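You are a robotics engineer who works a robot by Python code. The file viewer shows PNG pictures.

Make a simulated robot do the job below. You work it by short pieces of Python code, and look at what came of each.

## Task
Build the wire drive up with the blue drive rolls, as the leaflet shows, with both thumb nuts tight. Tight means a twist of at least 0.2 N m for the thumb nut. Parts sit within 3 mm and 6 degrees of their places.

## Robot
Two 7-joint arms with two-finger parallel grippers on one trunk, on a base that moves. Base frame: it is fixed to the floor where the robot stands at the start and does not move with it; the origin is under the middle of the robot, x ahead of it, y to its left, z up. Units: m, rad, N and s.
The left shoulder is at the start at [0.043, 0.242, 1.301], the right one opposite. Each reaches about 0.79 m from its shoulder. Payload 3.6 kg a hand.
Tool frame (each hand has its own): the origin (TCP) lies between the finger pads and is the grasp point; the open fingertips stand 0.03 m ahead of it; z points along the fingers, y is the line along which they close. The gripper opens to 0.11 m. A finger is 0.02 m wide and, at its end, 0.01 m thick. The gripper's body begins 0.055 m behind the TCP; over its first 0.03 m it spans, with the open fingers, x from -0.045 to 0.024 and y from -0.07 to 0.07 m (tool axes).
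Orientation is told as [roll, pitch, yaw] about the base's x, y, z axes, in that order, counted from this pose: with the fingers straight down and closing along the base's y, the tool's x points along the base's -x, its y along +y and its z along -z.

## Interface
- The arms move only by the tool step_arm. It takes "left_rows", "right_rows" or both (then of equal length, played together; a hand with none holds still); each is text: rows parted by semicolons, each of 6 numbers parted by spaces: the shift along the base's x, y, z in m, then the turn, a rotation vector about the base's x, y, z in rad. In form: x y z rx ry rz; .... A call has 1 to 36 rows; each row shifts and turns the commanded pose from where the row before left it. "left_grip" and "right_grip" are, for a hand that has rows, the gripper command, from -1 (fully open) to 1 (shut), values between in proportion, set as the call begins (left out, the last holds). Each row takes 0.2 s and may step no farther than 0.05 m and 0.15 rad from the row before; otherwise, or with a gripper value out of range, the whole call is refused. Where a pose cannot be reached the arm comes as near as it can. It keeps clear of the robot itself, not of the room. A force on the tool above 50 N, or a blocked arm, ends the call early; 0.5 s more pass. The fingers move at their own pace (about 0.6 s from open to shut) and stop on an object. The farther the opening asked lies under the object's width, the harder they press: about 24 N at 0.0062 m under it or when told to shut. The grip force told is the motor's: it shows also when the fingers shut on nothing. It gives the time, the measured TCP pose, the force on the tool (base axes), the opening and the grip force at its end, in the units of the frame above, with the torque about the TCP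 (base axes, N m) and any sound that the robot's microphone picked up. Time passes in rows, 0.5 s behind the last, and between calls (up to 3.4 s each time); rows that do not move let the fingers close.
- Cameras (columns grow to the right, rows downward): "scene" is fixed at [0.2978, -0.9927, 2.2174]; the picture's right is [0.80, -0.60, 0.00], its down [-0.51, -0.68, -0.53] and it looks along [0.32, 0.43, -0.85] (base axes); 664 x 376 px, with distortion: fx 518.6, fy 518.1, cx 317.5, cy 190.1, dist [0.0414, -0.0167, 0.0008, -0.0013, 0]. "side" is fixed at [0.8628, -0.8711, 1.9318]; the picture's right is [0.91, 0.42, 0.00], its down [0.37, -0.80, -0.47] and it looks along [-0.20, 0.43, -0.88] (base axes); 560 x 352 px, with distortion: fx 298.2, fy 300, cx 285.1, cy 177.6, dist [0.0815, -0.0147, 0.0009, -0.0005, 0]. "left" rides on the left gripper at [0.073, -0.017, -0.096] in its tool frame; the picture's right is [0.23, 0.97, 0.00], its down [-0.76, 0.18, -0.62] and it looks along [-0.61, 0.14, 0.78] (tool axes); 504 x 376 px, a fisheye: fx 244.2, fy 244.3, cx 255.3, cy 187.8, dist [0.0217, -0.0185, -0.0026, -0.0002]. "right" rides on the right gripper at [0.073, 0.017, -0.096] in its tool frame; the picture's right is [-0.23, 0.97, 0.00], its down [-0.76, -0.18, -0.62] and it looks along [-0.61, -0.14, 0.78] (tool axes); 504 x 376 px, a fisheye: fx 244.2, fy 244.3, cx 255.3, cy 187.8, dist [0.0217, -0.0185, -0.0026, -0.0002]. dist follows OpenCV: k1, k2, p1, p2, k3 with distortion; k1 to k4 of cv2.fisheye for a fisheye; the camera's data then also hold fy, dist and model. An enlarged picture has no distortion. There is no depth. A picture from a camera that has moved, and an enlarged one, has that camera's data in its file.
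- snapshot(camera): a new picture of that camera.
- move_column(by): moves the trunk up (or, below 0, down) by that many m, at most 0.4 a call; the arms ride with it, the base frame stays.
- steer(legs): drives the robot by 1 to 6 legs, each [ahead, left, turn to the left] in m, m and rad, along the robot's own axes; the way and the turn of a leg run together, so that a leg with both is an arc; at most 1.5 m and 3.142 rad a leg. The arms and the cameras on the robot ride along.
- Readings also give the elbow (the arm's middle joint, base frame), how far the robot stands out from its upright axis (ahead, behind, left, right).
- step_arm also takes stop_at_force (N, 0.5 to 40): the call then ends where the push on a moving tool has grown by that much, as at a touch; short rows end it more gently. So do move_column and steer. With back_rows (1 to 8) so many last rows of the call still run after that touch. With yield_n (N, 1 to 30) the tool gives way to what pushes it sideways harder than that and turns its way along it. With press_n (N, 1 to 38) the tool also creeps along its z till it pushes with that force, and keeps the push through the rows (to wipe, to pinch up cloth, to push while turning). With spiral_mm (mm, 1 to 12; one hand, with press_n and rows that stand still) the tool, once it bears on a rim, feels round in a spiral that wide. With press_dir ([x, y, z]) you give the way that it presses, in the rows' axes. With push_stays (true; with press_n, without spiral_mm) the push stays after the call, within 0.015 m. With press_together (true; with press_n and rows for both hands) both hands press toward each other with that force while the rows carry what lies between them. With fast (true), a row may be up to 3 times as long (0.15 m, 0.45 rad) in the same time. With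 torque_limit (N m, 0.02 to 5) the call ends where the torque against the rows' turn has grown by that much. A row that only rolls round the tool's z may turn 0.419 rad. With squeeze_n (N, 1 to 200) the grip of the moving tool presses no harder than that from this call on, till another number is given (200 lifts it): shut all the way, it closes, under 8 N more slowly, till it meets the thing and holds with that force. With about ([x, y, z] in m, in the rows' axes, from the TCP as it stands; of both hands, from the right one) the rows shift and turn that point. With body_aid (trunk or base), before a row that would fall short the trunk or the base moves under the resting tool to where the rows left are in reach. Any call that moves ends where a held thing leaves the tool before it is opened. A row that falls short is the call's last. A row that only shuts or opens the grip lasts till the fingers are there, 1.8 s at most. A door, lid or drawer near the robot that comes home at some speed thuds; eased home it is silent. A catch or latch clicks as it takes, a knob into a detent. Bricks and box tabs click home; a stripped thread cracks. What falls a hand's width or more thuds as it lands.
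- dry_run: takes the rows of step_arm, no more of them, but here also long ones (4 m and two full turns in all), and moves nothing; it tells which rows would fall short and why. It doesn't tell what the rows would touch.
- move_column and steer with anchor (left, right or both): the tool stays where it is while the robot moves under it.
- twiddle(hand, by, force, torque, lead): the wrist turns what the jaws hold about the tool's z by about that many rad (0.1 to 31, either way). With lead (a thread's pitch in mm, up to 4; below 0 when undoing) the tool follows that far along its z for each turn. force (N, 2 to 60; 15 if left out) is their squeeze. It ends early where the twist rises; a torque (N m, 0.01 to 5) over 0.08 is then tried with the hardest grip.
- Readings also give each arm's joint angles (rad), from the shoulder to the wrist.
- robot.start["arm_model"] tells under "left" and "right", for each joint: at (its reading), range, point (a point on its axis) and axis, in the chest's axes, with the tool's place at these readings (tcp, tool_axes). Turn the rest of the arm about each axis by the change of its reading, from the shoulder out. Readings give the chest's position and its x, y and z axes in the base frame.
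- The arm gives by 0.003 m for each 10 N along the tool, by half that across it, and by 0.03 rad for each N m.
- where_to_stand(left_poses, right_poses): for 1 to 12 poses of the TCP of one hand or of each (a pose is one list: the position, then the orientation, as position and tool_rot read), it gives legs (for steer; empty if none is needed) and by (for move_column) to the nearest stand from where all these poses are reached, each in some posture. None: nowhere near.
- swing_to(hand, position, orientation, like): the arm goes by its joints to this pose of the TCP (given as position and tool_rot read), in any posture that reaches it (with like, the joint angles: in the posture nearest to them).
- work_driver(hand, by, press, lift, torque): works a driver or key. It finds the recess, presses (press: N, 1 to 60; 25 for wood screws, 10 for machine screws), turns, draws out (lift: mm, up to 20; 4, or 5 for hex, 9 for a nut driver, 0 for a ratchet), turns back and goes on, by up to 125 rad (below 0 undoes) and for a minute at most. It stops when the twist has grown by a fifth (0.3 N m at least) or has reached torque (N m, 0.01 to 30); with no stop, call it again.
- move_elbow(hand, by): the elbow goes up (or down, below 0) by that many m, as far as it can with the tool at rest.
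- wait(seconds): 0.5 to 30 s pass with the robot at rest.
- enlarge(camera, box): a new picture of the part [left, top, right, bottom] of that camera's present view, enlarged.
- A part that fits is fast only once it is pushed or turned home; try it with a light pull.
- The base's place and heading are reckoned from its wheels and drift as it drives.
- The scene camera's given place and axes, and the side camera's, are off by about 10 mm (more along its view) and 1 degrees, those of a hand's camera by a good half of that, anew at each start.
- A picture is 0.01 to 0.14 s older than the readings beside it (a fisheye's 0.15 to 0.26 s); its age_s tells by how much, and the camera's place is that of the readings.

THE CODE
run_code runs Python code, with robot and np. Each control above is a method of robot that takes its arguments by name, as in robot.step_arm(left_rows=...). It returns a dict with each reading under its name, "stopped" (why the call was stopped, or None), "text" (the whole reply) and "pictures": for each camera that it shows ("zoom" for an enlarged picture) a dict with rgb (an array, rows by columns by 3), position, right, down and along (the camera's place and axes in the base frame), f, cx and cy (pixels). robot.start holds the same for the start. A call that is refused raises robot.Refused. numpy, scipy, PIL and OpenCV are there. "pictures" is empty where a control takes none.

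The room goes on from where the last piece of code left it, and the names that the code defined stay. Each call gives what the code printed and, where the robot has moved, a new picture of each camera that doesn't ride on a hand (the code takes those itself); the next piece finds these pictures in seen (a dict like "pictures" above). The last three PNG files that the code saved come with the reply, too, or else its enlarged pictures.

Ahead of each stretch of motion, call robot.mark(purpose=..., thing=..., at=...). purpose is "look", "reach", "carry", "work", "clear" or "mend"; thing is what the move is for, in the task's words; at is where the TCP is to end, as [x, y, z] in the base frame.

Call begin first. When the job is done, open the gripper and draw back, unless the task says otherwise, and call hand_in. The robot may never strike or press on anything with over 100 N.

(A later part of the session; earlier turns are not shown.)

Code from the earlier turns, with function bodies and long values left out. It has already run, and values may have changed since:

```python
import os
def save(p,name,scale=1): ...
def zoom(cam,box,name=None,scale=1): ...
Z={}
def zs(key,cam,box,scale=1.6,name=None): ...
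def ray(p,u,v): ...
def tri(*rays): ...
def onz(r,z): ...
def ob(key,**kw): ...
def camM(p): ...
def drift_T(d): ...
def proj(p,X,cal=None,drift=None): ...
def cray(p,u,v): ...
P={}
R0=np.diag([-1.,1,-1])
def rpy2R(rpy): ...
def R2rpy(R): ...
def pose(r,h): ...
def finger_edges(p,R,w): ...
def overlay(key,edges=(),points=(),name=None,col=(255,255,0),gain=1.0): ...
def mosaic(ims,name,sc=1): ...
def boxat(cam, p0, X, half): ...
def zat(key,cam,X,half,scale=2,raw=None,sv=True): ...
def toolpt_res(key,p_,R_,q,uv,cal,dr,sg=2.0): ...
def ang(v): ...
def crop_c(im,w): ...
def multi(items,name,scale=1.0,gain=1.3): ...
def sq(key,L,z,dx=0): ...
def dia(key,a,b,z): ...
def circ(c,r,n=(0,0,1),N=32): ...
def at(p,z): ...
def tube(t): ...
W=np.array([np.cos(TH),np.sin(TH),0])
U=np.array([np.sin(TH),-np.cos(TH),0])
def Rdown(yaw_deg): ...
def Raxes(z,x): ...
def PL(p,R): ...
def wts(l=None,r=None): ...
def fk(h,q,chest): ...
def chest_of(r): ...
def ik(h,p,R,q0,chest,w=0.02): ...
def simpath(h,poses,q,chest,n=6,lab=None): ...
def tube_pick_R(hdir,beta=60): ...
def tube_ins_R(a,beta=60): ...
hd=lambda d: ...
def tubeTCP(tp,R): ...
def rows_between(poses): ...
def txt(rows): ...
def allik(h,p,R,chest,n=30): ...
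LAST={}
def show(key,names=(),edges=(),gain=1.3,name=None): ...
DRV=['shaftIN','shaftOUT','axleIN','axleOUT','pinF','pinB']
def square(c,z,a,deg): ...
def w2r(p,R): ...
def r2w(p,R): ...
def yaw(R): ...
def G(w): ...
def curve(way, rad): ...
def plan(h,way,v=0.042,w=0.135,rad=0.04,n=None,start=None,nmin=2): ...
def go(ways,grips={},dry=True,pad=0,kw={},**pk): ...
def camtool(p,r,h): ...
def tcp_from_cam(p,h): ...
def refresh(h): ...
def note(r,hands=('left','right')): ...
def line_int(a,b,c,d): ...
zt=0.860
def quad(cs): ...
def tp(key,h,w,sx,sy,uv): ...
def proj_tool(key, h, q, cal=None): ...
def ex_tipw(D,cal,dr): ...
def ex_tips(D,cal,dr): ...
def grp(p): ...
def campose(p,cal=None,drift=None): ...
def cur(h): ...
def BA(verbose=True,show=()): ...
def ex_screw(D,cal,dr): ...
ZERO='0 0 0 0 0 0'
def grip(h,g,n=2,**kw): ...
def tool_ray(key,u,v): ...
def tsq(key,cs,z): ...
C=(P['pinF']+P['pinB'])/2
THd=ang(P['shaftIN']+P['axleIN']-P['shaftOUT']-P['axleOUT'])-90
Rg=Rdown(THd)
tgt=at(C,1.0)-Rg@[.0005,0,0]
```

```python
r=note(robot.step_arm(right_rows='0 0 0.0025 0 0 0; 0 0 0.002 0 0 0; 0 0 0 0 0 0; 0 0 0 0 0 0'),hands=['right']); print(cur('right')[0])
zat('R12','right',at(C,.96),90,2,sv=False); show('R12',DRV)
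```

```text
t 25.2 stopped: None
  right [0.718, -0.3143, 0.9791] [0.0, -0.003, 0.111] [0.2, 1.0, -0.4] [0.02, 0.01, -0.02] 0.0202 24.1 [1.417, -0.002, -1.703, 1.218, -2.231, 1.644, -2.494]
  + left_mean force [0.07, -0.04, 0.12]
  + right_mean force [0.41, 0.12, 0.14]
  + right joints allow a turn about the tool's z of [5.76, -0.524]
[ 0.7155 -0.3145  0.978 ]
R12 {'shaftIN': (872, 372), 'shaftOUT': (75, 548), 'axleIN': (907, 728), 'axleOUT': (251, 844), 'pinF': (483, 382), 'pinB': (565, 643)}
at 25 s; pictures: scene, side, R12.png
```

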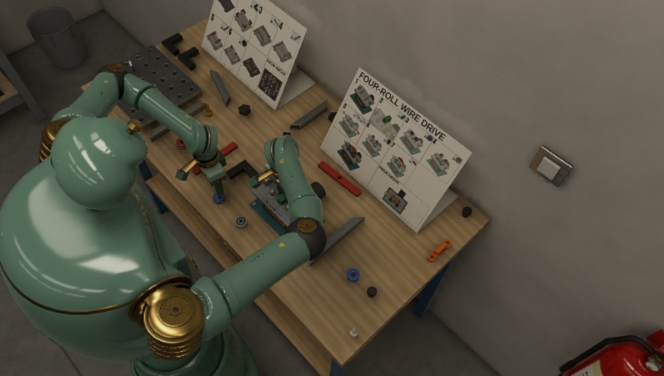

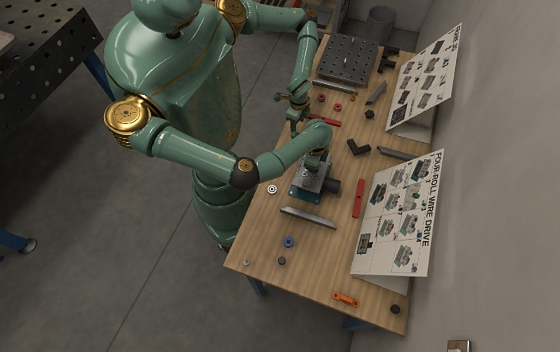

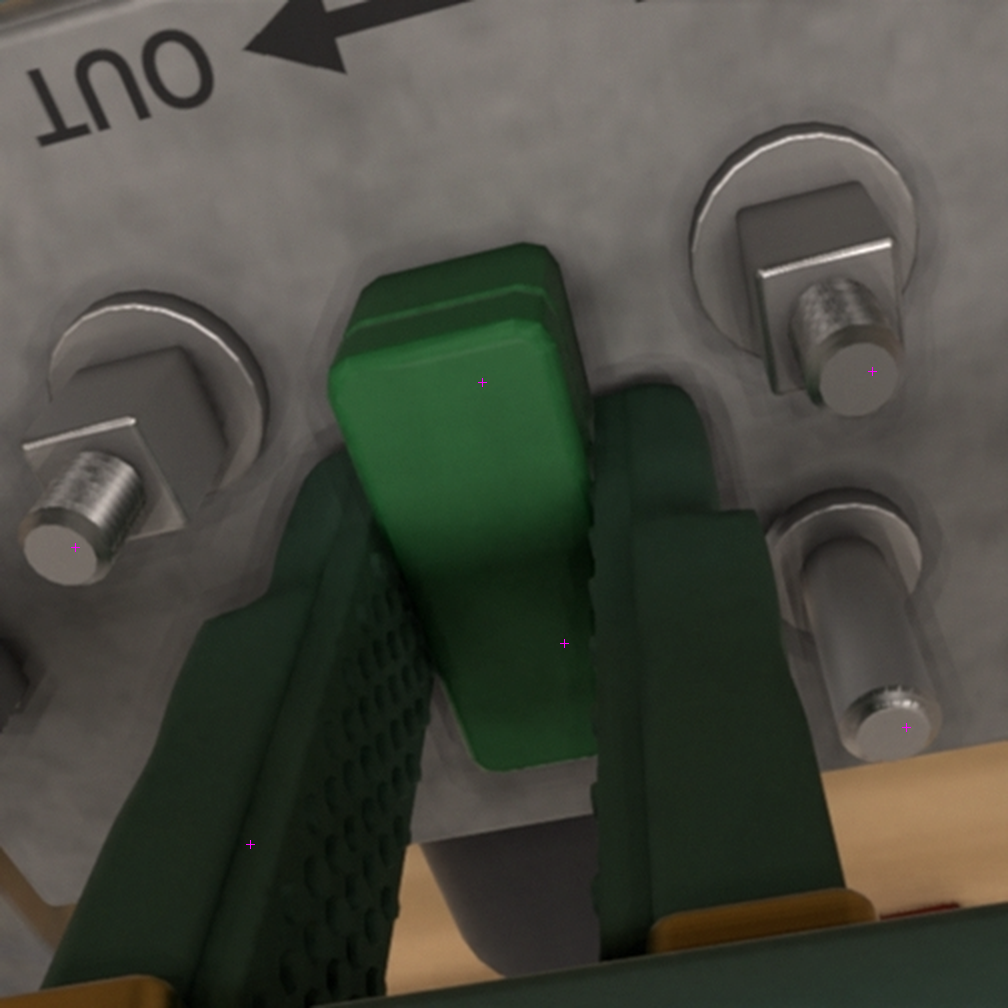

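```python
BA(0)
robot.mark(purpose='clear',thing='green wire guide',at=[float(v) for v in w2r(at(C,1.03),R0)[0]])
grip('right',G(.029),1)
p0,R_=cur('right')
b1=at(P['blue1'],zt+.033); A1=-39.0; A2=19.7
psi1p=-48.7+(THd-6.3); psi1=psi1p+(A1+90-THd); psi2p=-118.7+(THd-6.3); psi2=psi2p+(A2-THd); print(psi1,psi2)
robot.mark(purpose='reach',thing='blue drive rolls',at=[float(v) for v in w2r(b1,R0)[0]])
go({'right':[(at(p0,1.04),R_),(at(P['blue2'],1.04)+[0,.04,0],Rdown(psi2+15)),(at(P['blue2'],.95),Rdown(psi2))],'left':[(at(b1,.93),Rdown(psi1)),(b1,Rdown(psi1))]},rad=.03)
zat('L3','left',P['blue1'],70,2,sv=False); show('L3',['blue1'],finger_edges(*cur('left'),LAST['left_grip_width']))
zat('R13','right',P['blue2'],55,2,sv=False); show('R13',['blue2','nut1'])
zat('c1','scene',at(C,.96),(30,20),1.6,sv=False); show('c1',DRV)
```

```text
t 25.8 stopped: None
  right [0.7171, -0.3142, 0.9788] [0.0, -0.003, 0.111] [0.4, 0.2, -0.6] [-0.01, -0.01, 0.0] 0.0293 0.2 [1.417, -0.002, -1.703, 1.222, -2.231, 1.644, -2.491]
  + left_mean force [0.23, 0.18, 0.0]
  + right_mean force [-0.24, 0.22, 0.05]
  + right joints allow a turn about the tool's z of [5.76, -0.524]
-4.0 -105.3
t 30.0 stopped: None
  right [0.7493, -0.5909, 0.9514] [0.002, -0.001, -1.828] [1.0, 0.4, -0.2] [0.02, 0.0, -0.02] 0.0293 0.1 [1.185, 0.686, -1.41, 1.499, -2.428, 1.702, -1.021]
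  left [0.5801, -0.1541, 0.8945] [0.002, -0.004, -0.068] [0.6, 0.3, 0.4] [0.0, -0.03, 0.01] 0.0579 0.1 [0.955, 0.88, -1.545, 2.072, 1.421, -1.616, 1.674]
  + left joints allow a turn about the tool's z of [4.712, -1.222]
  + right joints allow a turn about the tool's z of [4.189, -2.094]
   right rows 18 err mm [-1.2  0.1 -0.6] deg [ 0.02 -0.22  0.25]
   left rows 18 err mm [-0.8 -1.1  1.8] deg [-0.08 -0.2  -0.08]
L3 {'blue1': (510, 524)}
R13 {'blue2': (517, 557), 'nut1': (936, 1159)}
c1 {'shaftIN': (340, 209), 'shaftOUT': (578, 437), 'axleIN': (488, 98), 'axleOUT': (728, 321), 'pinF': (473, 374), 'pinB': (600, 276)}
at 30 s; pictures: scene, side, L3.png, R13.png, c1.png
```

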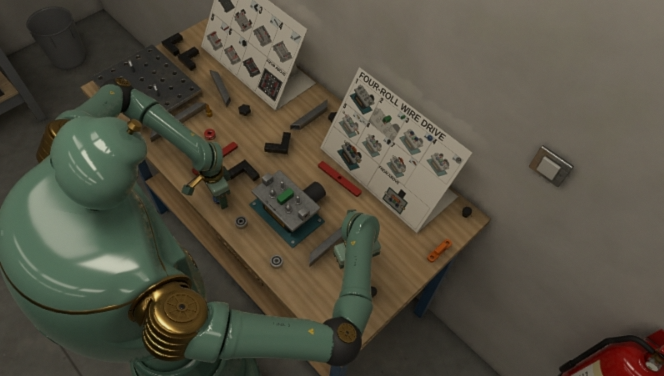

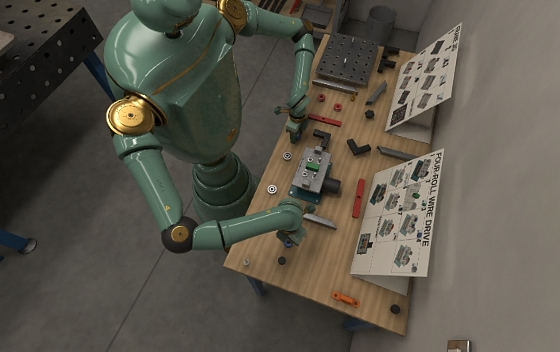

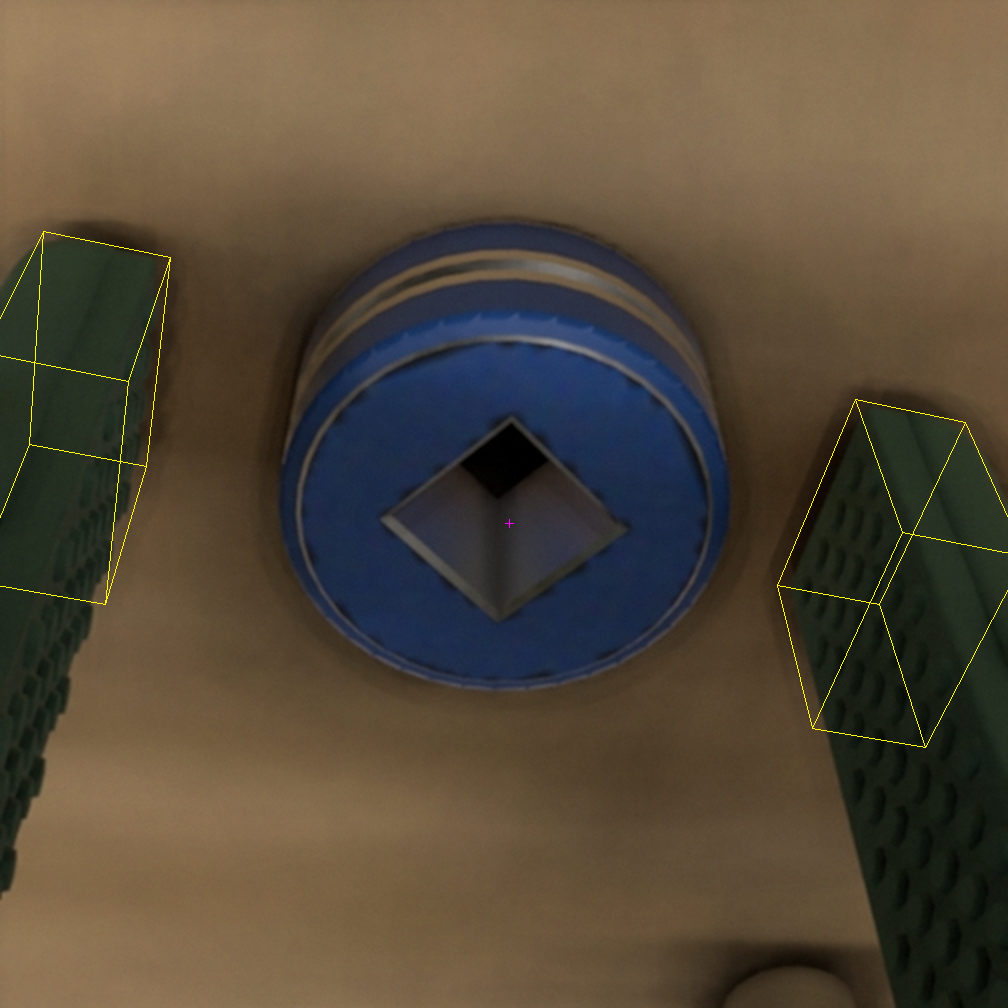

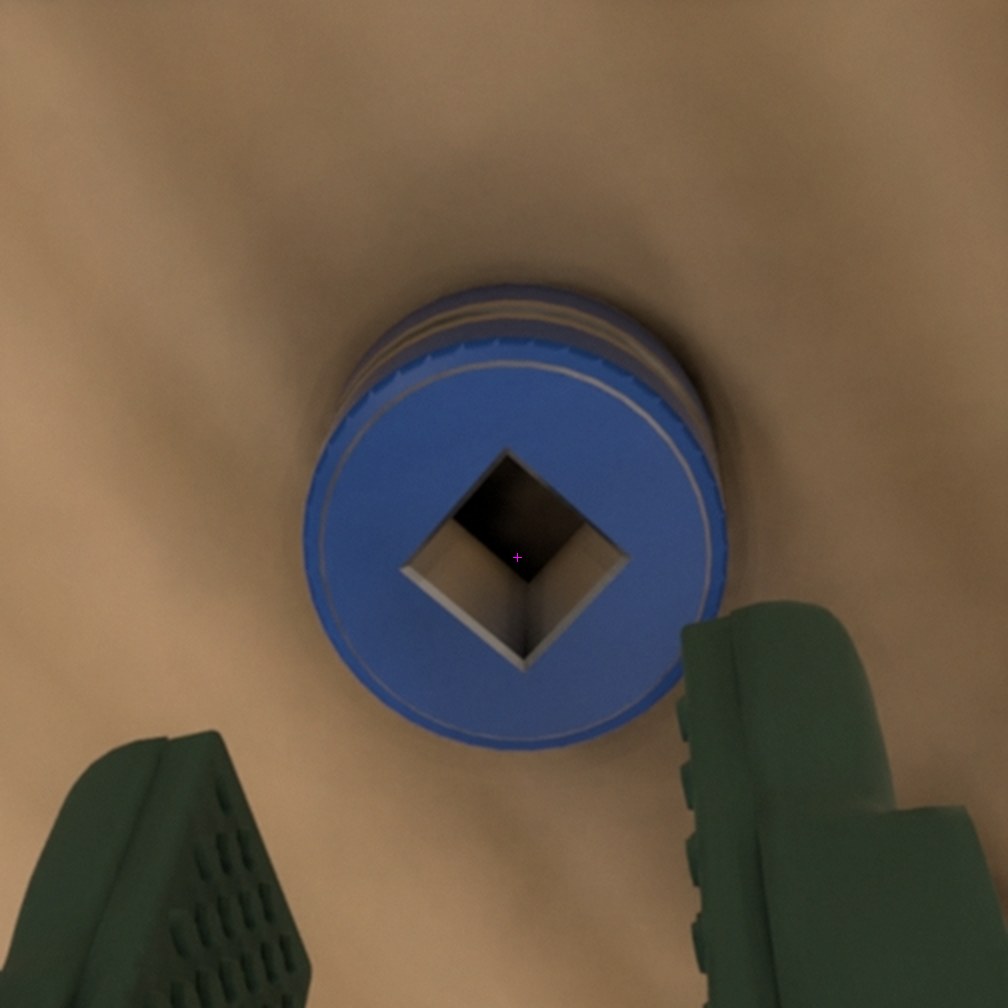

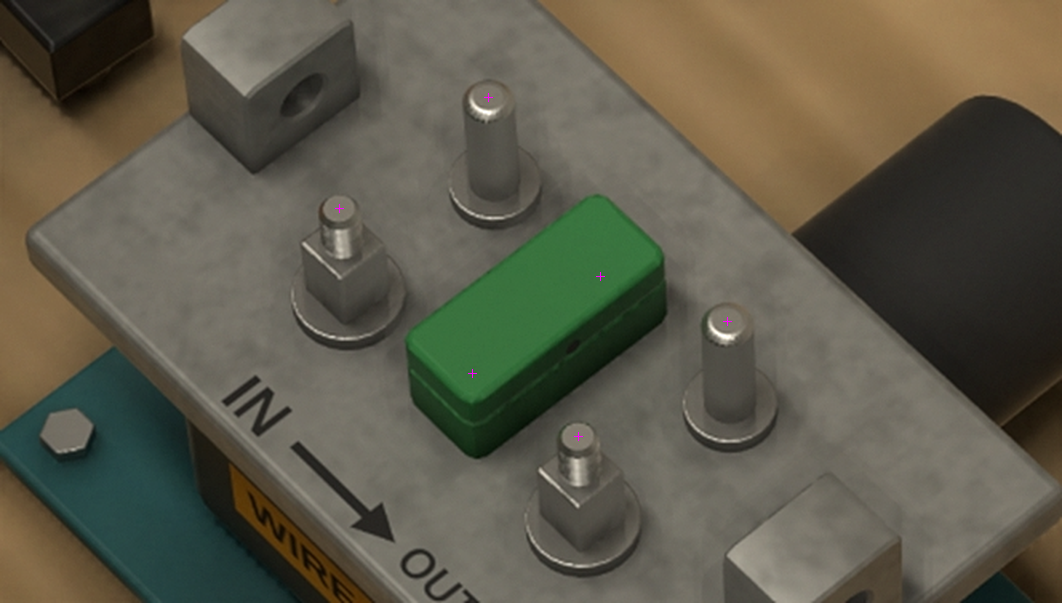

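```python
cb=[(512,414),(629,528),(500,622),(380,519)]; ob('L3',blue1=quad(cb))
tp('L3','left',.0579,1,-1,(163,261)); tp('L3','left',.0579,1,1,(862,403)); tp('L3','left',.0579,-1,1,(789,590))
cb2=[(506,447),(631,556),(524,671),(400,570)]; ob('R13',blue2=quad(cb2))
tp('R13','right',.0293,1,-1,(217,730)); tp('R13','right',.0293,-1,-1,(312,970)); tp('R13','right',.0293,1,1,(681,628))
BA(2,show=['blue1','blue2','_tip'])
sq('L3',cb,P['blue1'][2]); sq('R13',cb2,P['blue2'][2])
p,R=cur('left'); print(p,(P['blue1']-p)@R)
go({'left':[(at(P['blue1'],P['blue1'][2]+.0145),Rdown(psi1))]},dry=False,n=1)
grip('left',1,1)
zat('L4','left',P['blue1'],70,2,sv=False); show('L4',['blue1'])
```

```text
cost 78.1 485 drift [array([-0.004 ,  0.0018, -0.0043])]
_tip [0.0097 0.0559 0.0297] [0.1 0.1 0.5]
blue1 [ 0.5772 -0.151   0.8773] [0.7 0.6 0.8]
blue2 [ 0.7457 -0.5908  0.8774] [0.9 0.8 0.8]
L3 [ 0.5772 -0.1511  0.8773] ang -38.64 [np.float64(50.9), np.float64(-38.5), np.float64(-128.3), np.float64(141.4)] [np.float64(14.2), np.float64(14.1), np.float64(14.2), np.float64(14.2)]
R13 [ 0.7457 -0.5908  0.8774] ang 19.9 [np.float64(-70.0), np.float64(-160.1), np.float64(109.9), np.float64(19.8)] [np.float64(13.7), np.float64(13.9), np.float64(13.8), np.float64(13.9)]
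[ 0.5764 -0.1518  0.8949] [-0.0007  0.0009  0.0175]
t 30.7 stopped: None
  left [0.5813, -0.1537, 0.8914] [0.003, 0.003, -0.068] [0.4, -0.3, -1.1] [-0.01, 0.0, 0.03] 0.0579 0.1 [0.953, 0.871, -1.548, 2.056, 1.426, -1.618, 1.669]
  + left joints allow a turn about the tool's z of [4.712, -1.222]
   left rows 1 err mm [ 0.6 -1.  -0.1] deg [ 0.28  0.35 -0.1 ]
t 32.3 stopped: None
  left [0.5812, -0.1539, 0.8923] [0.003, 0.004, -0.068] [0.2, 0.4, 0.4] [-0.02, 0.0, -0.01] 0.0348 23.7 [0.955, 0.873, -1.546, 2.059, 1.428, -1.618, 1.669]
  + left_mean force [0.15, -0.13, 0.06]
  + right_mean force [-0.21, 0.11, -0.07]
  + left joints allow a turn about the tool's z of [4.712, -1.222]
L4 {'blue1': (511, 518)}
at 32 s; pictures: scene, side, L4.png
```

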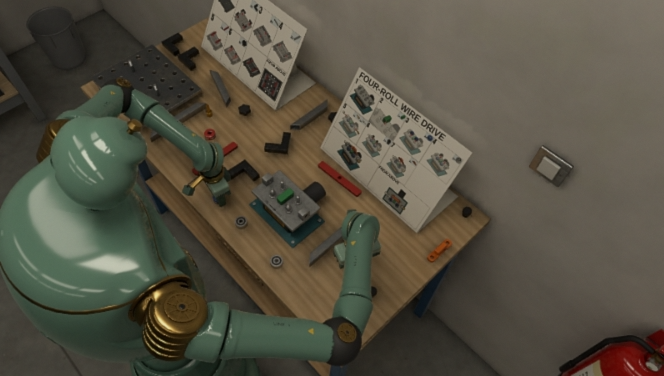

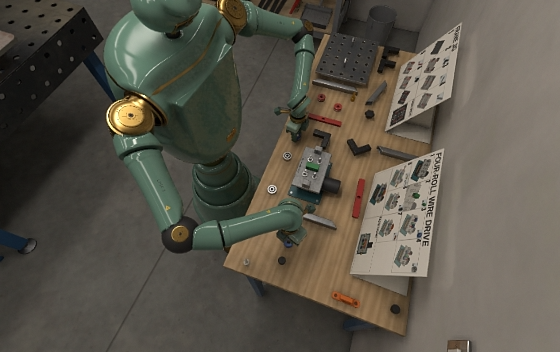

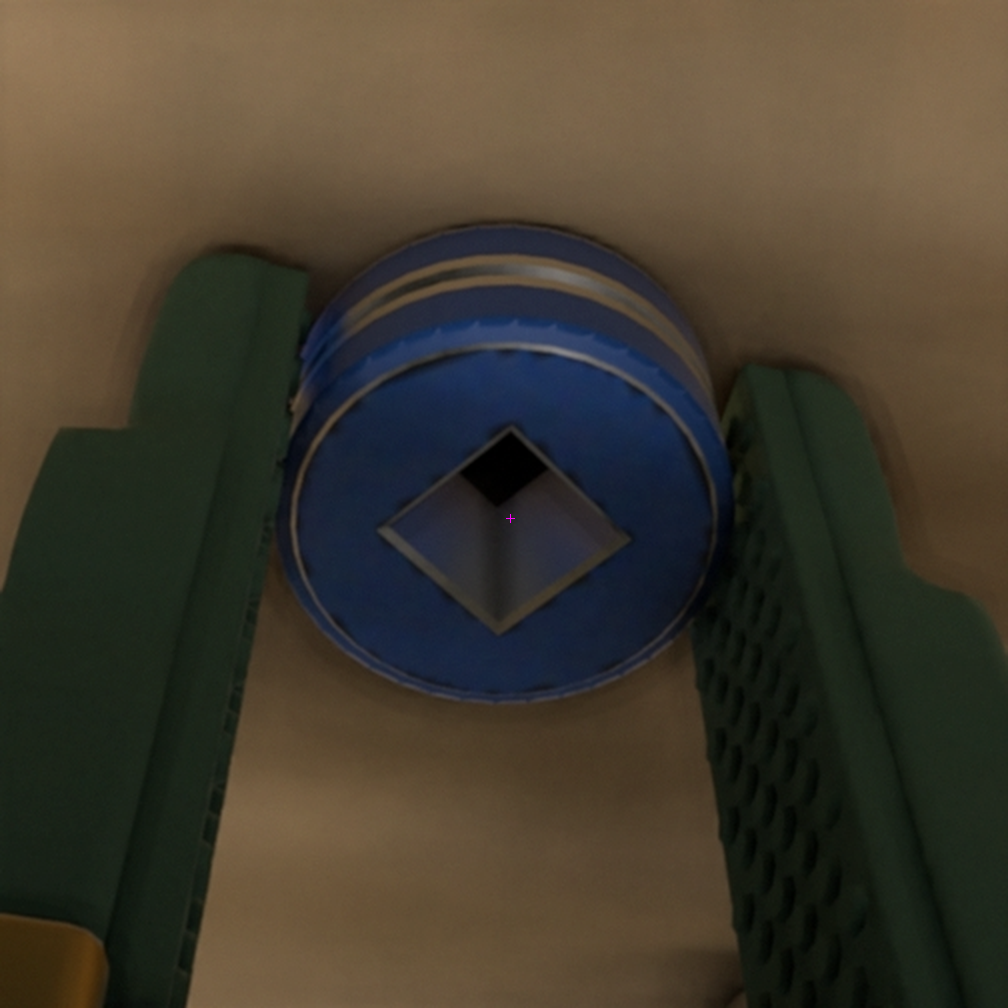

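```python
cb=[(512,424),(632,539),(498,636),(377,530)]
bin_,ba=tsq('L4',cb,.0148)
def roll_R(ba,psi_near):
    # tool yaw at which the held square lies square to the shafts
    best=None
    for d in np.arange(-45,45,.05):
        R=Rdown(psi_near+d); v=R@np.array([np.cos(np.radians(ba)),np.sin(np.radians(ba)),0]); e=abs((ang(v)-THd+45)%90-45)
        if best is None or e<best[0]: best=(e,psi_near+d)
    return best[1]
ps1=roll_R(ba,psi1p); print(ps1); R1=Rdown(ps1)
p0,R_=cur('left'); tgt=at(P['shaftIN'],1.02)-R1@[bin_[0],bin_[1],0]
b2=at(P['blue2'],P['blue2'][2]+.0148); psi2=psi2p+19.85-THd
robot.mark(purpose='carry',thing='blue drive roll',at=[float(v) for v in w2r(at(tgt,.98),R0)[0]])
go({'left':[(at(p0,1.04),R_),(at(tgt,1.045),R1),(tgt,R1)],'right':[(at(b2,.935),Rdown(psi2)),(b2,Rdown(psi2))]},{'right':G(.056)},v=.03,rad=.06)
zat('L5','left',at(P['shaftIN'],.975)+.012*W+.012*U,95,2,sv=False); show('L5',DRV+['holeINin','colIN','colOUT','colaIN'])
zat('R14','right',P['blue2'],70,2,sv=False); show('R14',['blue2'])
```

```text
in tool [-0.0016  0.0003  0.0148] 34.87 [np.float64(14.3), np.float64(14.4), np.float64(14.3), np.float64(14.3)]
-48.88406688800431
t 35.5 stopped: None
  left [0.6942, -0.281, 1.0197] [0.0, -0.005, -0.85] [1.5, -0.1, -1.1] [0.01, 0.0, 0.0] 0.0348 23.9 [1.271, 0.428, -1.395, 1.721, 1.908, -2.004, 1.068]
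  right [0.7525, -0.5921, 0.8944] [0.001, -0.003, -1.828] [0.2, 0.2, 0.1] [-0.02, -0.02, 0.01] 0.056 0.1 [1.098, 0.623, -1.415, 1.365, -2.436, 1.578, -1.023]
  + left joints allow a turn about the tool's z of [4.363, -2.094]
  + right joints allow a turn about the tool's z of [4.189, -2.094]
   left rows 13 err mm [0.2 0.7 1.2] deg [-0.15 -0.05 -0.01]
   right rows 13 err mm [1.2 0.5 1. ] deg [-0.11 -0.17  0.13]
L5 {'shaftIN': (516, 436), 'shaftOUT': (199, 692), 'axleIN': (682, 600), 'axleOUT': (369, 811), 'pinF': (372, 506), 'pinB': (506, 621), 'holeINin': (784, 315), 'colIN': (516, 340), 'colOUT': (235, 579), 'colaIN': (664, 497)}
R14 {'blue2': (529, 535)}
at 35 s; pictures: scene, side, L5.png, R14.png
```

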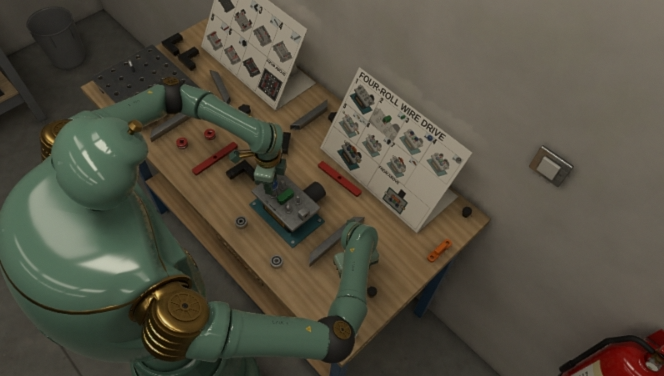

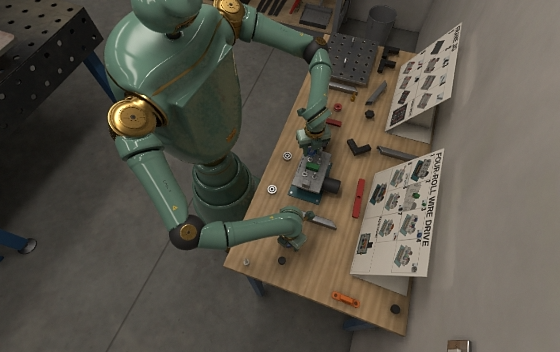

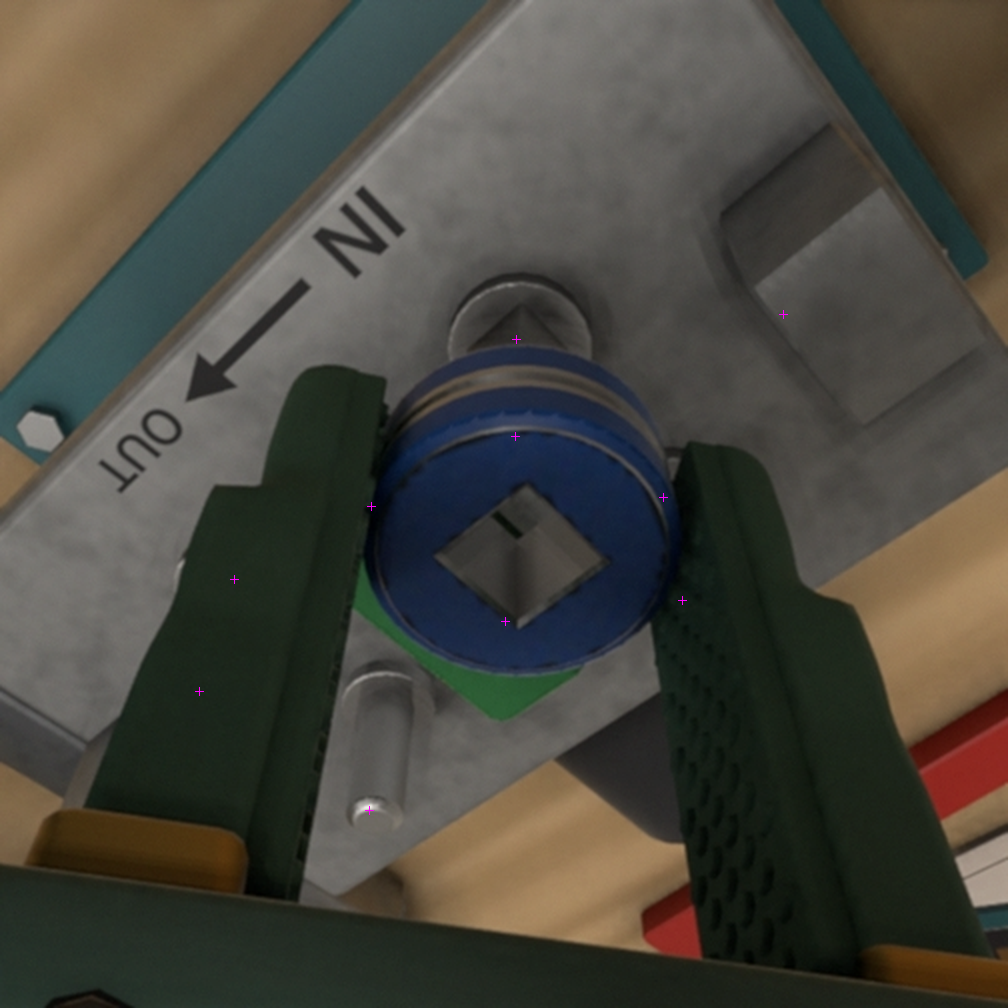

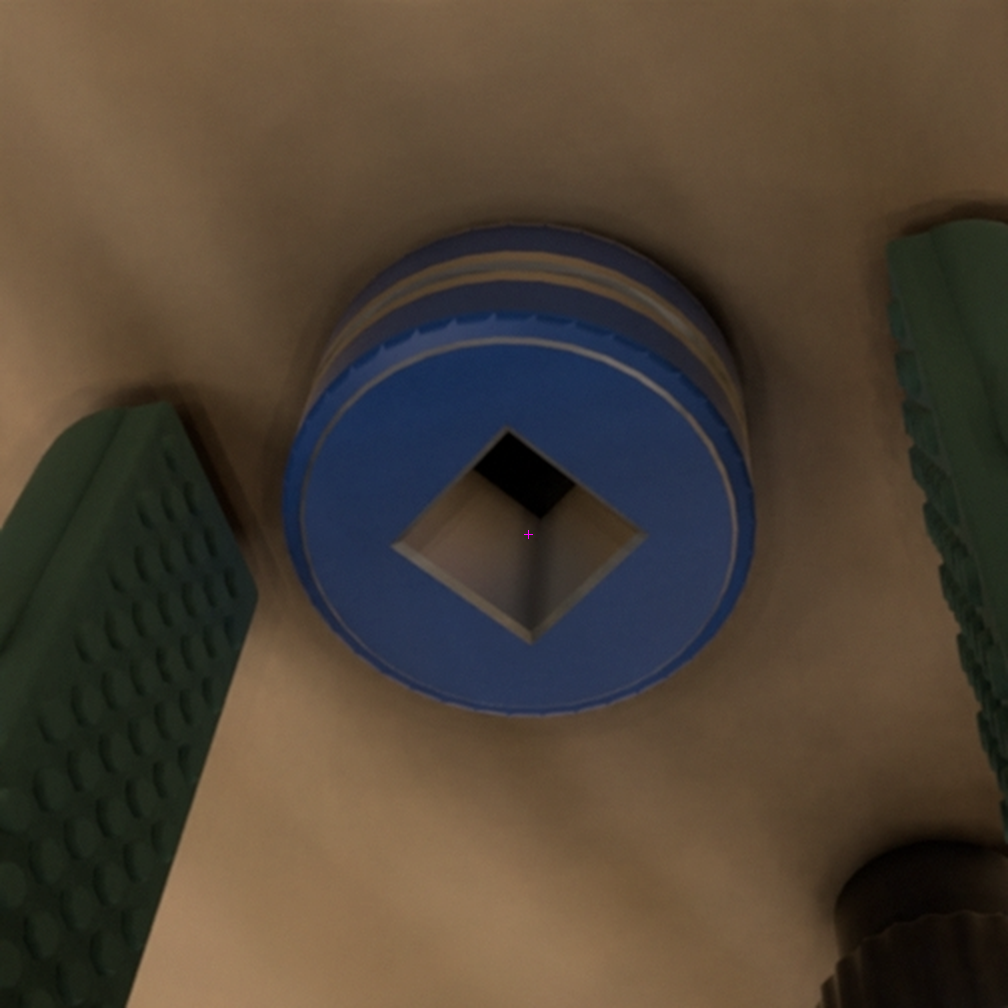

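```python
zat('L5b','left',at(P['shaftIN'],.955),30,2,sv=False)
overlay('L5b',circ(P['colIN'],.011)+square(P['colIN'],P['colIN'][2],.0115,THd),name='a.png',gain=1.8)
ob('L5',axleOUT=(374,816),boltOUTF=(40,429),colIN=(521,345))
cb2=[(507,426),(648,536),(532,645),(391,546)]; ob('R14',blue2=quad(cb2))
tp('R14','right',.056,1,-1,(170,401)); tp('R14','right',.056,-1,-1,(258,597)); tp('R14','right',.056,1,1,(888,241))
BA(2,show=['shaftIN','colIN'])
overlay('L5b',circ(P['colIN'],.011)+square(P['colIN'],P['colIN'][2],.0115,THd),name='b.png',gain=1.8)
tsq('L5',[(528,481),(611,562),(518,630),(435,557)],.0148)
p,R=cur('left'); print(p,yaw(R),'shaft in tool',(P['shaftIN']-p)@R,(P['colIN']-p)@R)
p,R=cur('right'); print('blue2 in tool',(P['blue2']-p)@R)
os.remove('a.png')
```

```text
cost 84.6 505 drift [array([-0.0042,  0.0019, -0.0041])]
colIN [ 0.6912 -0.2808  0.9477] [0.6 0.7 0.8]
shaftIN [ 0.6914 -0.281   0.9777] [0.6 0.7 0.7]
in tool [-0.0016  0.0004  0.0148] 34.66 [np.float64(14.4), np.float64(14.6), np.float64(14.3), np.float64(14.5)]
[ 0.6897 -0.2796  1.0206] -48.88326193279788 shaft in tool [-0.0021  0.0004  0.0429] [-0.0016  0.0004  0.0728]
blue2 in tool [-0.0009 -0.0017  0.0153]
at 35 s; pictures: b.png
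```

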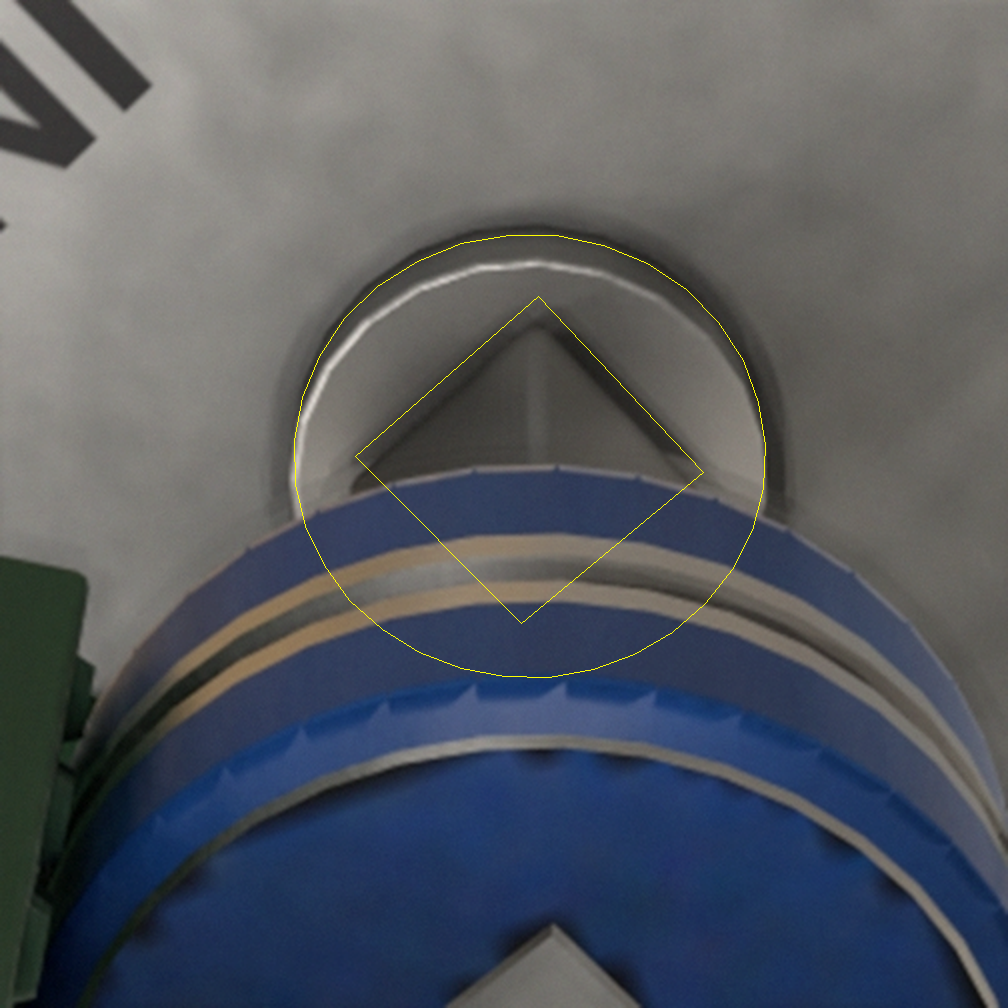

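```python
for k in list(Z): ob(k,colIN=None,colOUT=None,colaIN=None,colaOUT=None)
BA(0)
p,R=cur('left'); print('shaft in tool',(P['shaftIN']-p)@R)
R1=Rdown(roll_R(34.75,psi1p)); tgt=at(P['shaftIN'],1.0)-R1@[-.0016,.0004,0]
go({'left':[(at(tgt,1.012),R1),(at(tgt,.978),R1)]},v=.006,rad=.004,kw=dict(stop_at_force=7))
print(cur('left')[0])
zat('L6','left',at(P['shaftIN'],.968)+.008*W+.008*U,100,2,sv=False); show('L6',DRV)
```

```text
shaft in tool [-0.0021  0.0002  0.0429]
t 38.4 stopped: stopped in row 10 (left hand): the force on the tool changed by as much as was asked; the commanded pose now lies on the row's line, as far along as the tool got
  left [0.6957, -0.2815, 0.98] [-0.001, -0.004, -0.847] [-0.6, -0.8, -1.4] [-0.01, -0.03, 0.0] 0.0348 24.5 [1.189, 0.41, -1.401, 1.665, 1.789, -1.936, 0.997]
  + left joints allow a turn about the tool's z of [4.014, -2.094]
  + stopped in row 10 (left hand) the force on the tool changed by as much as was asked; the commanded pose now lies on the row's line, as far along as the tool got
   left rows 10 err mm [0.3 0.5 1.8] deg [ 0.06 -0.11  0.23]
[ 0.6903 -0.2797  0.9798]
L6 {'shaftIN': (512, 480), 'shaftOUT': (139, 744), 'axleIN': (709, 651), 'axleOUT': (343, 860), 'pinF': (343, 523), 'pinB': (499, 641)}
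at 38 s; pictures: scene, side, L6.png
```

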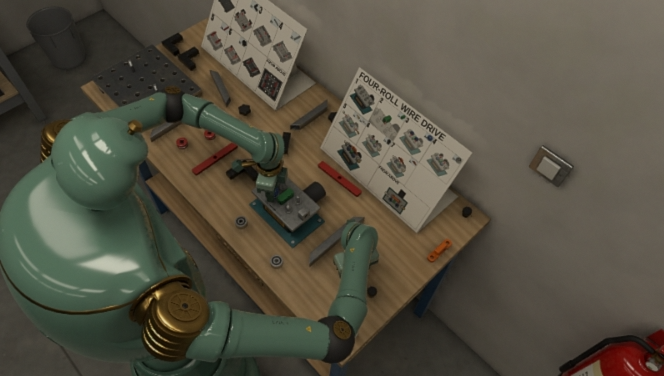

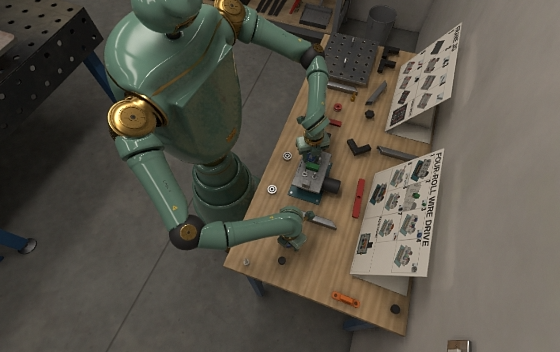

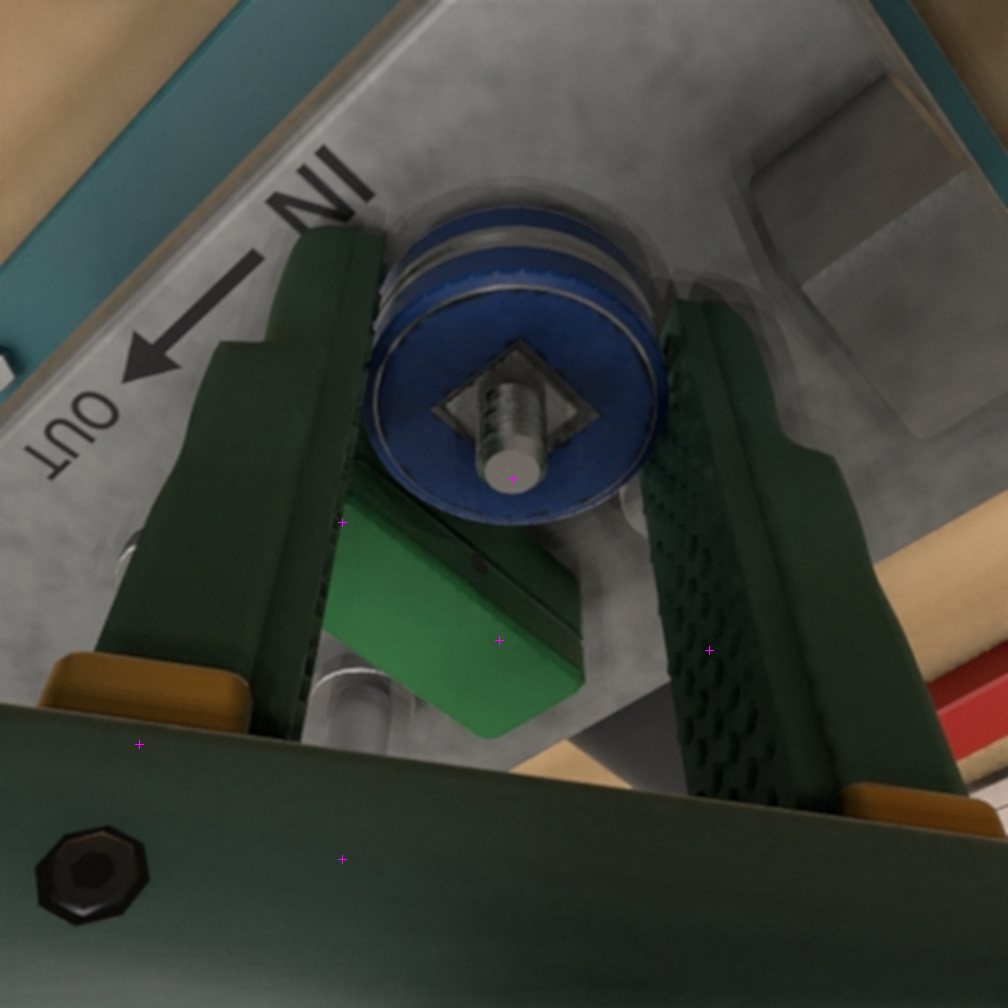

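```python
ob('L6',shaftIN=(511,471)); BA(0)
p,R=cur('right'); d=w2r(at(P['blue2'],P['blue2'][2]+.0148),R)[0]-w2r(p,R)[0]; print(d)
robot.mark(purpose='reach',thing='second blue drive roll',at=[float(v) for v in np.array(LAST['right_position'])+d])
note(robot.step_arm(left_rows='; '.join([ZERO]*4),left_grip=G(.042),right_rows=txt([np.r_[d,0,0,0]]+[np.zeros(6)]*3),right_grip=1))
zat('R15','right',P['blue2'],70,2,sv=False); show('R15',['blue2'])
```

```text
[-0.0013 -0.0005 -0.0009]
t 39.2 stopped: None
  left [0.6952, -0.2807, 0.979] [-0.001, -0.003, -0.847] [-0.1, -0.3, -0.8] [0.01, -0.02, 0.0] 0.0418 0.0 [1.187, 0.412, -1.401, 1.667, 1.789, -1.936, 0.997]
  right [0.7517, -0.592, 0.8936] [0.001, -0.001, -1.828] [-0.6, 0.3, 1.8] [-0.02, 0.01, 0.02] 0.035 24.4 [1.096, 0.625, -1.415, 1.367, -2.435, 1.578, -1.023]
  + left_mean force [-0.28, 0.31, -0.11]
  + right_mean force [-0.3, -0.1, 1.21]
  + left joints allow a turn about the tool's z of [4.014, -2.094]
  + right joints allow a turn about the tool's z of [4.189, -2.094]
R15 {'blue2': (530, 531)}
at 39 s; pictures: scene, side, R15.png
```

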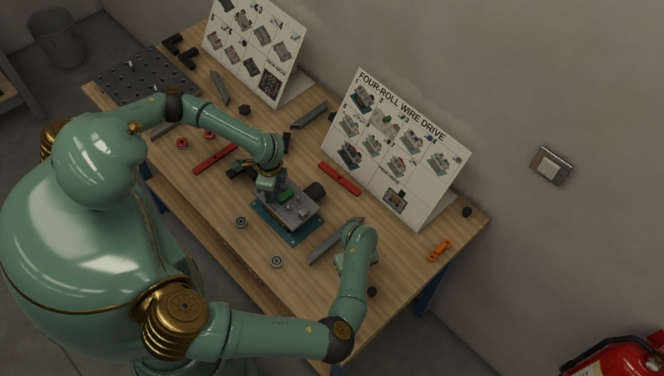

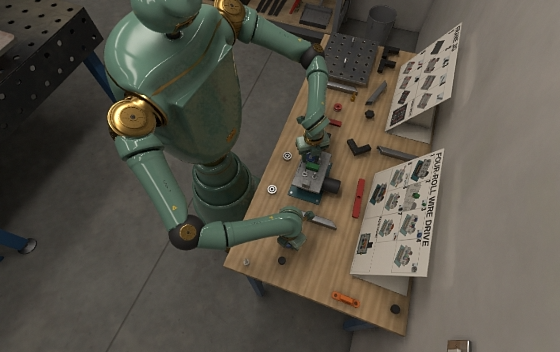

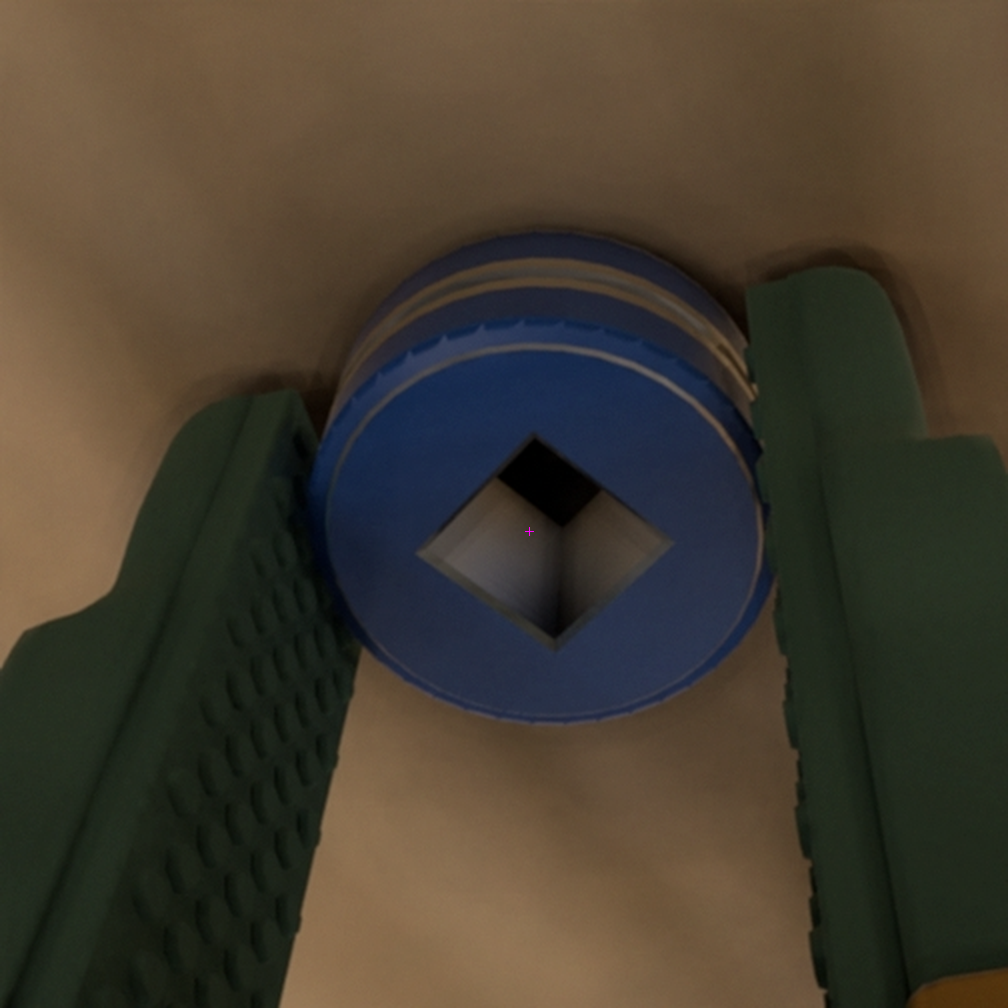

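```python
cb2=[(533,431),(675,542),(557,652),(415,553)]
bin2,ba2=tsq('R15',cb2,.0148)
ps2=roll_R(ba2,psi2p); print(ps2); R2=Rdown(ps2)
p0,R_=cur('right'); tgt=at(P['shaftOUT'],1.022)-R2@[bin2[0],bin2[1],0]
q0,Q_=cur('left')
robot.mark(purpose='carry',thing='second blue drive roll',at=[float(v) for v in w2r(at(tgt,.98),R0)[0]])
go({'right':[(at(p0,1.04),R_),(at(tgt,1.047),R2),(tgt,R2)],'left':[(at(q0,1.045),Q_),(np.array([.60,-.19,1.03]),Rdown(-28)),(np.array([.575,-.19,.99]),Rdown(-20))]},v=.03,rad=.05)
zat('R16','right',at(P['shaftOUT'],.975)+.012*W+.012*U,95,2,sv=False); show('R16',DRV+['boltOUTF','boltOUTB'])
zat('R16b','right',at(P['shaftOUT'],.955),30,2,sv=False)
overlay('R16b',circ(at(P['shaftOUT'],.9485),.011)+square(P['shaftOUT'],.9485,.0115,THd),name='a.png',gain=1.8)
```

```text
in tool [-0.0003  0.0004  0.0148] -34.7 [np.float64(13.8), np.float64(13.7), np.float64(13.9), np.float64(13.9)]
-118.43406688800434
t 43.5 stopped: None
  right [0.7032, -0.3483, 1.022] [0.003, -0.002, -2.064] [-0.1, 0.1, -0.8] [0.02, 0.03, -0.01] 0.035 24.4 [1.346, 0.145, -1.47, 1.466, -2.503, 1.951, -0.41]
  left [0.579, -0.1942, 0.9899] [0.0, -0.003, -0.35] [-0.7, -0.3, 0.3] [0.02, 0.0, 0.01] 0.0418 0.0 [1.187, 0.813, -1.518, 2.248, 1.756, -1.878, 1.681]
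  + left joints allow a turn about the tool's z of [4.712, -1.222]
  + right joints allow a turn about the tool's z of [3.665, -2.793]
   right rows 16 err mm [-0.3 -0.8 -1.2] deg [-0.17 -0.27 -0.21]
   left rows 16 err mm [ 1.4 -0.3  0.8] deg [-0.13 -0.08 -0.32]
R16 {'shaftIN': (-130, 203), 'shaftOUT': (358, 591), 'axleIN': (44, -145), 'axleOUT': (561, 376), 'pinF': (182, 352), 'pinB': (332, 142), 'boltOUTF': (452, 622), 'boltOUTB': (806, 273)}
at 44 s; pictures: scene, side, R16.png, a.png
```

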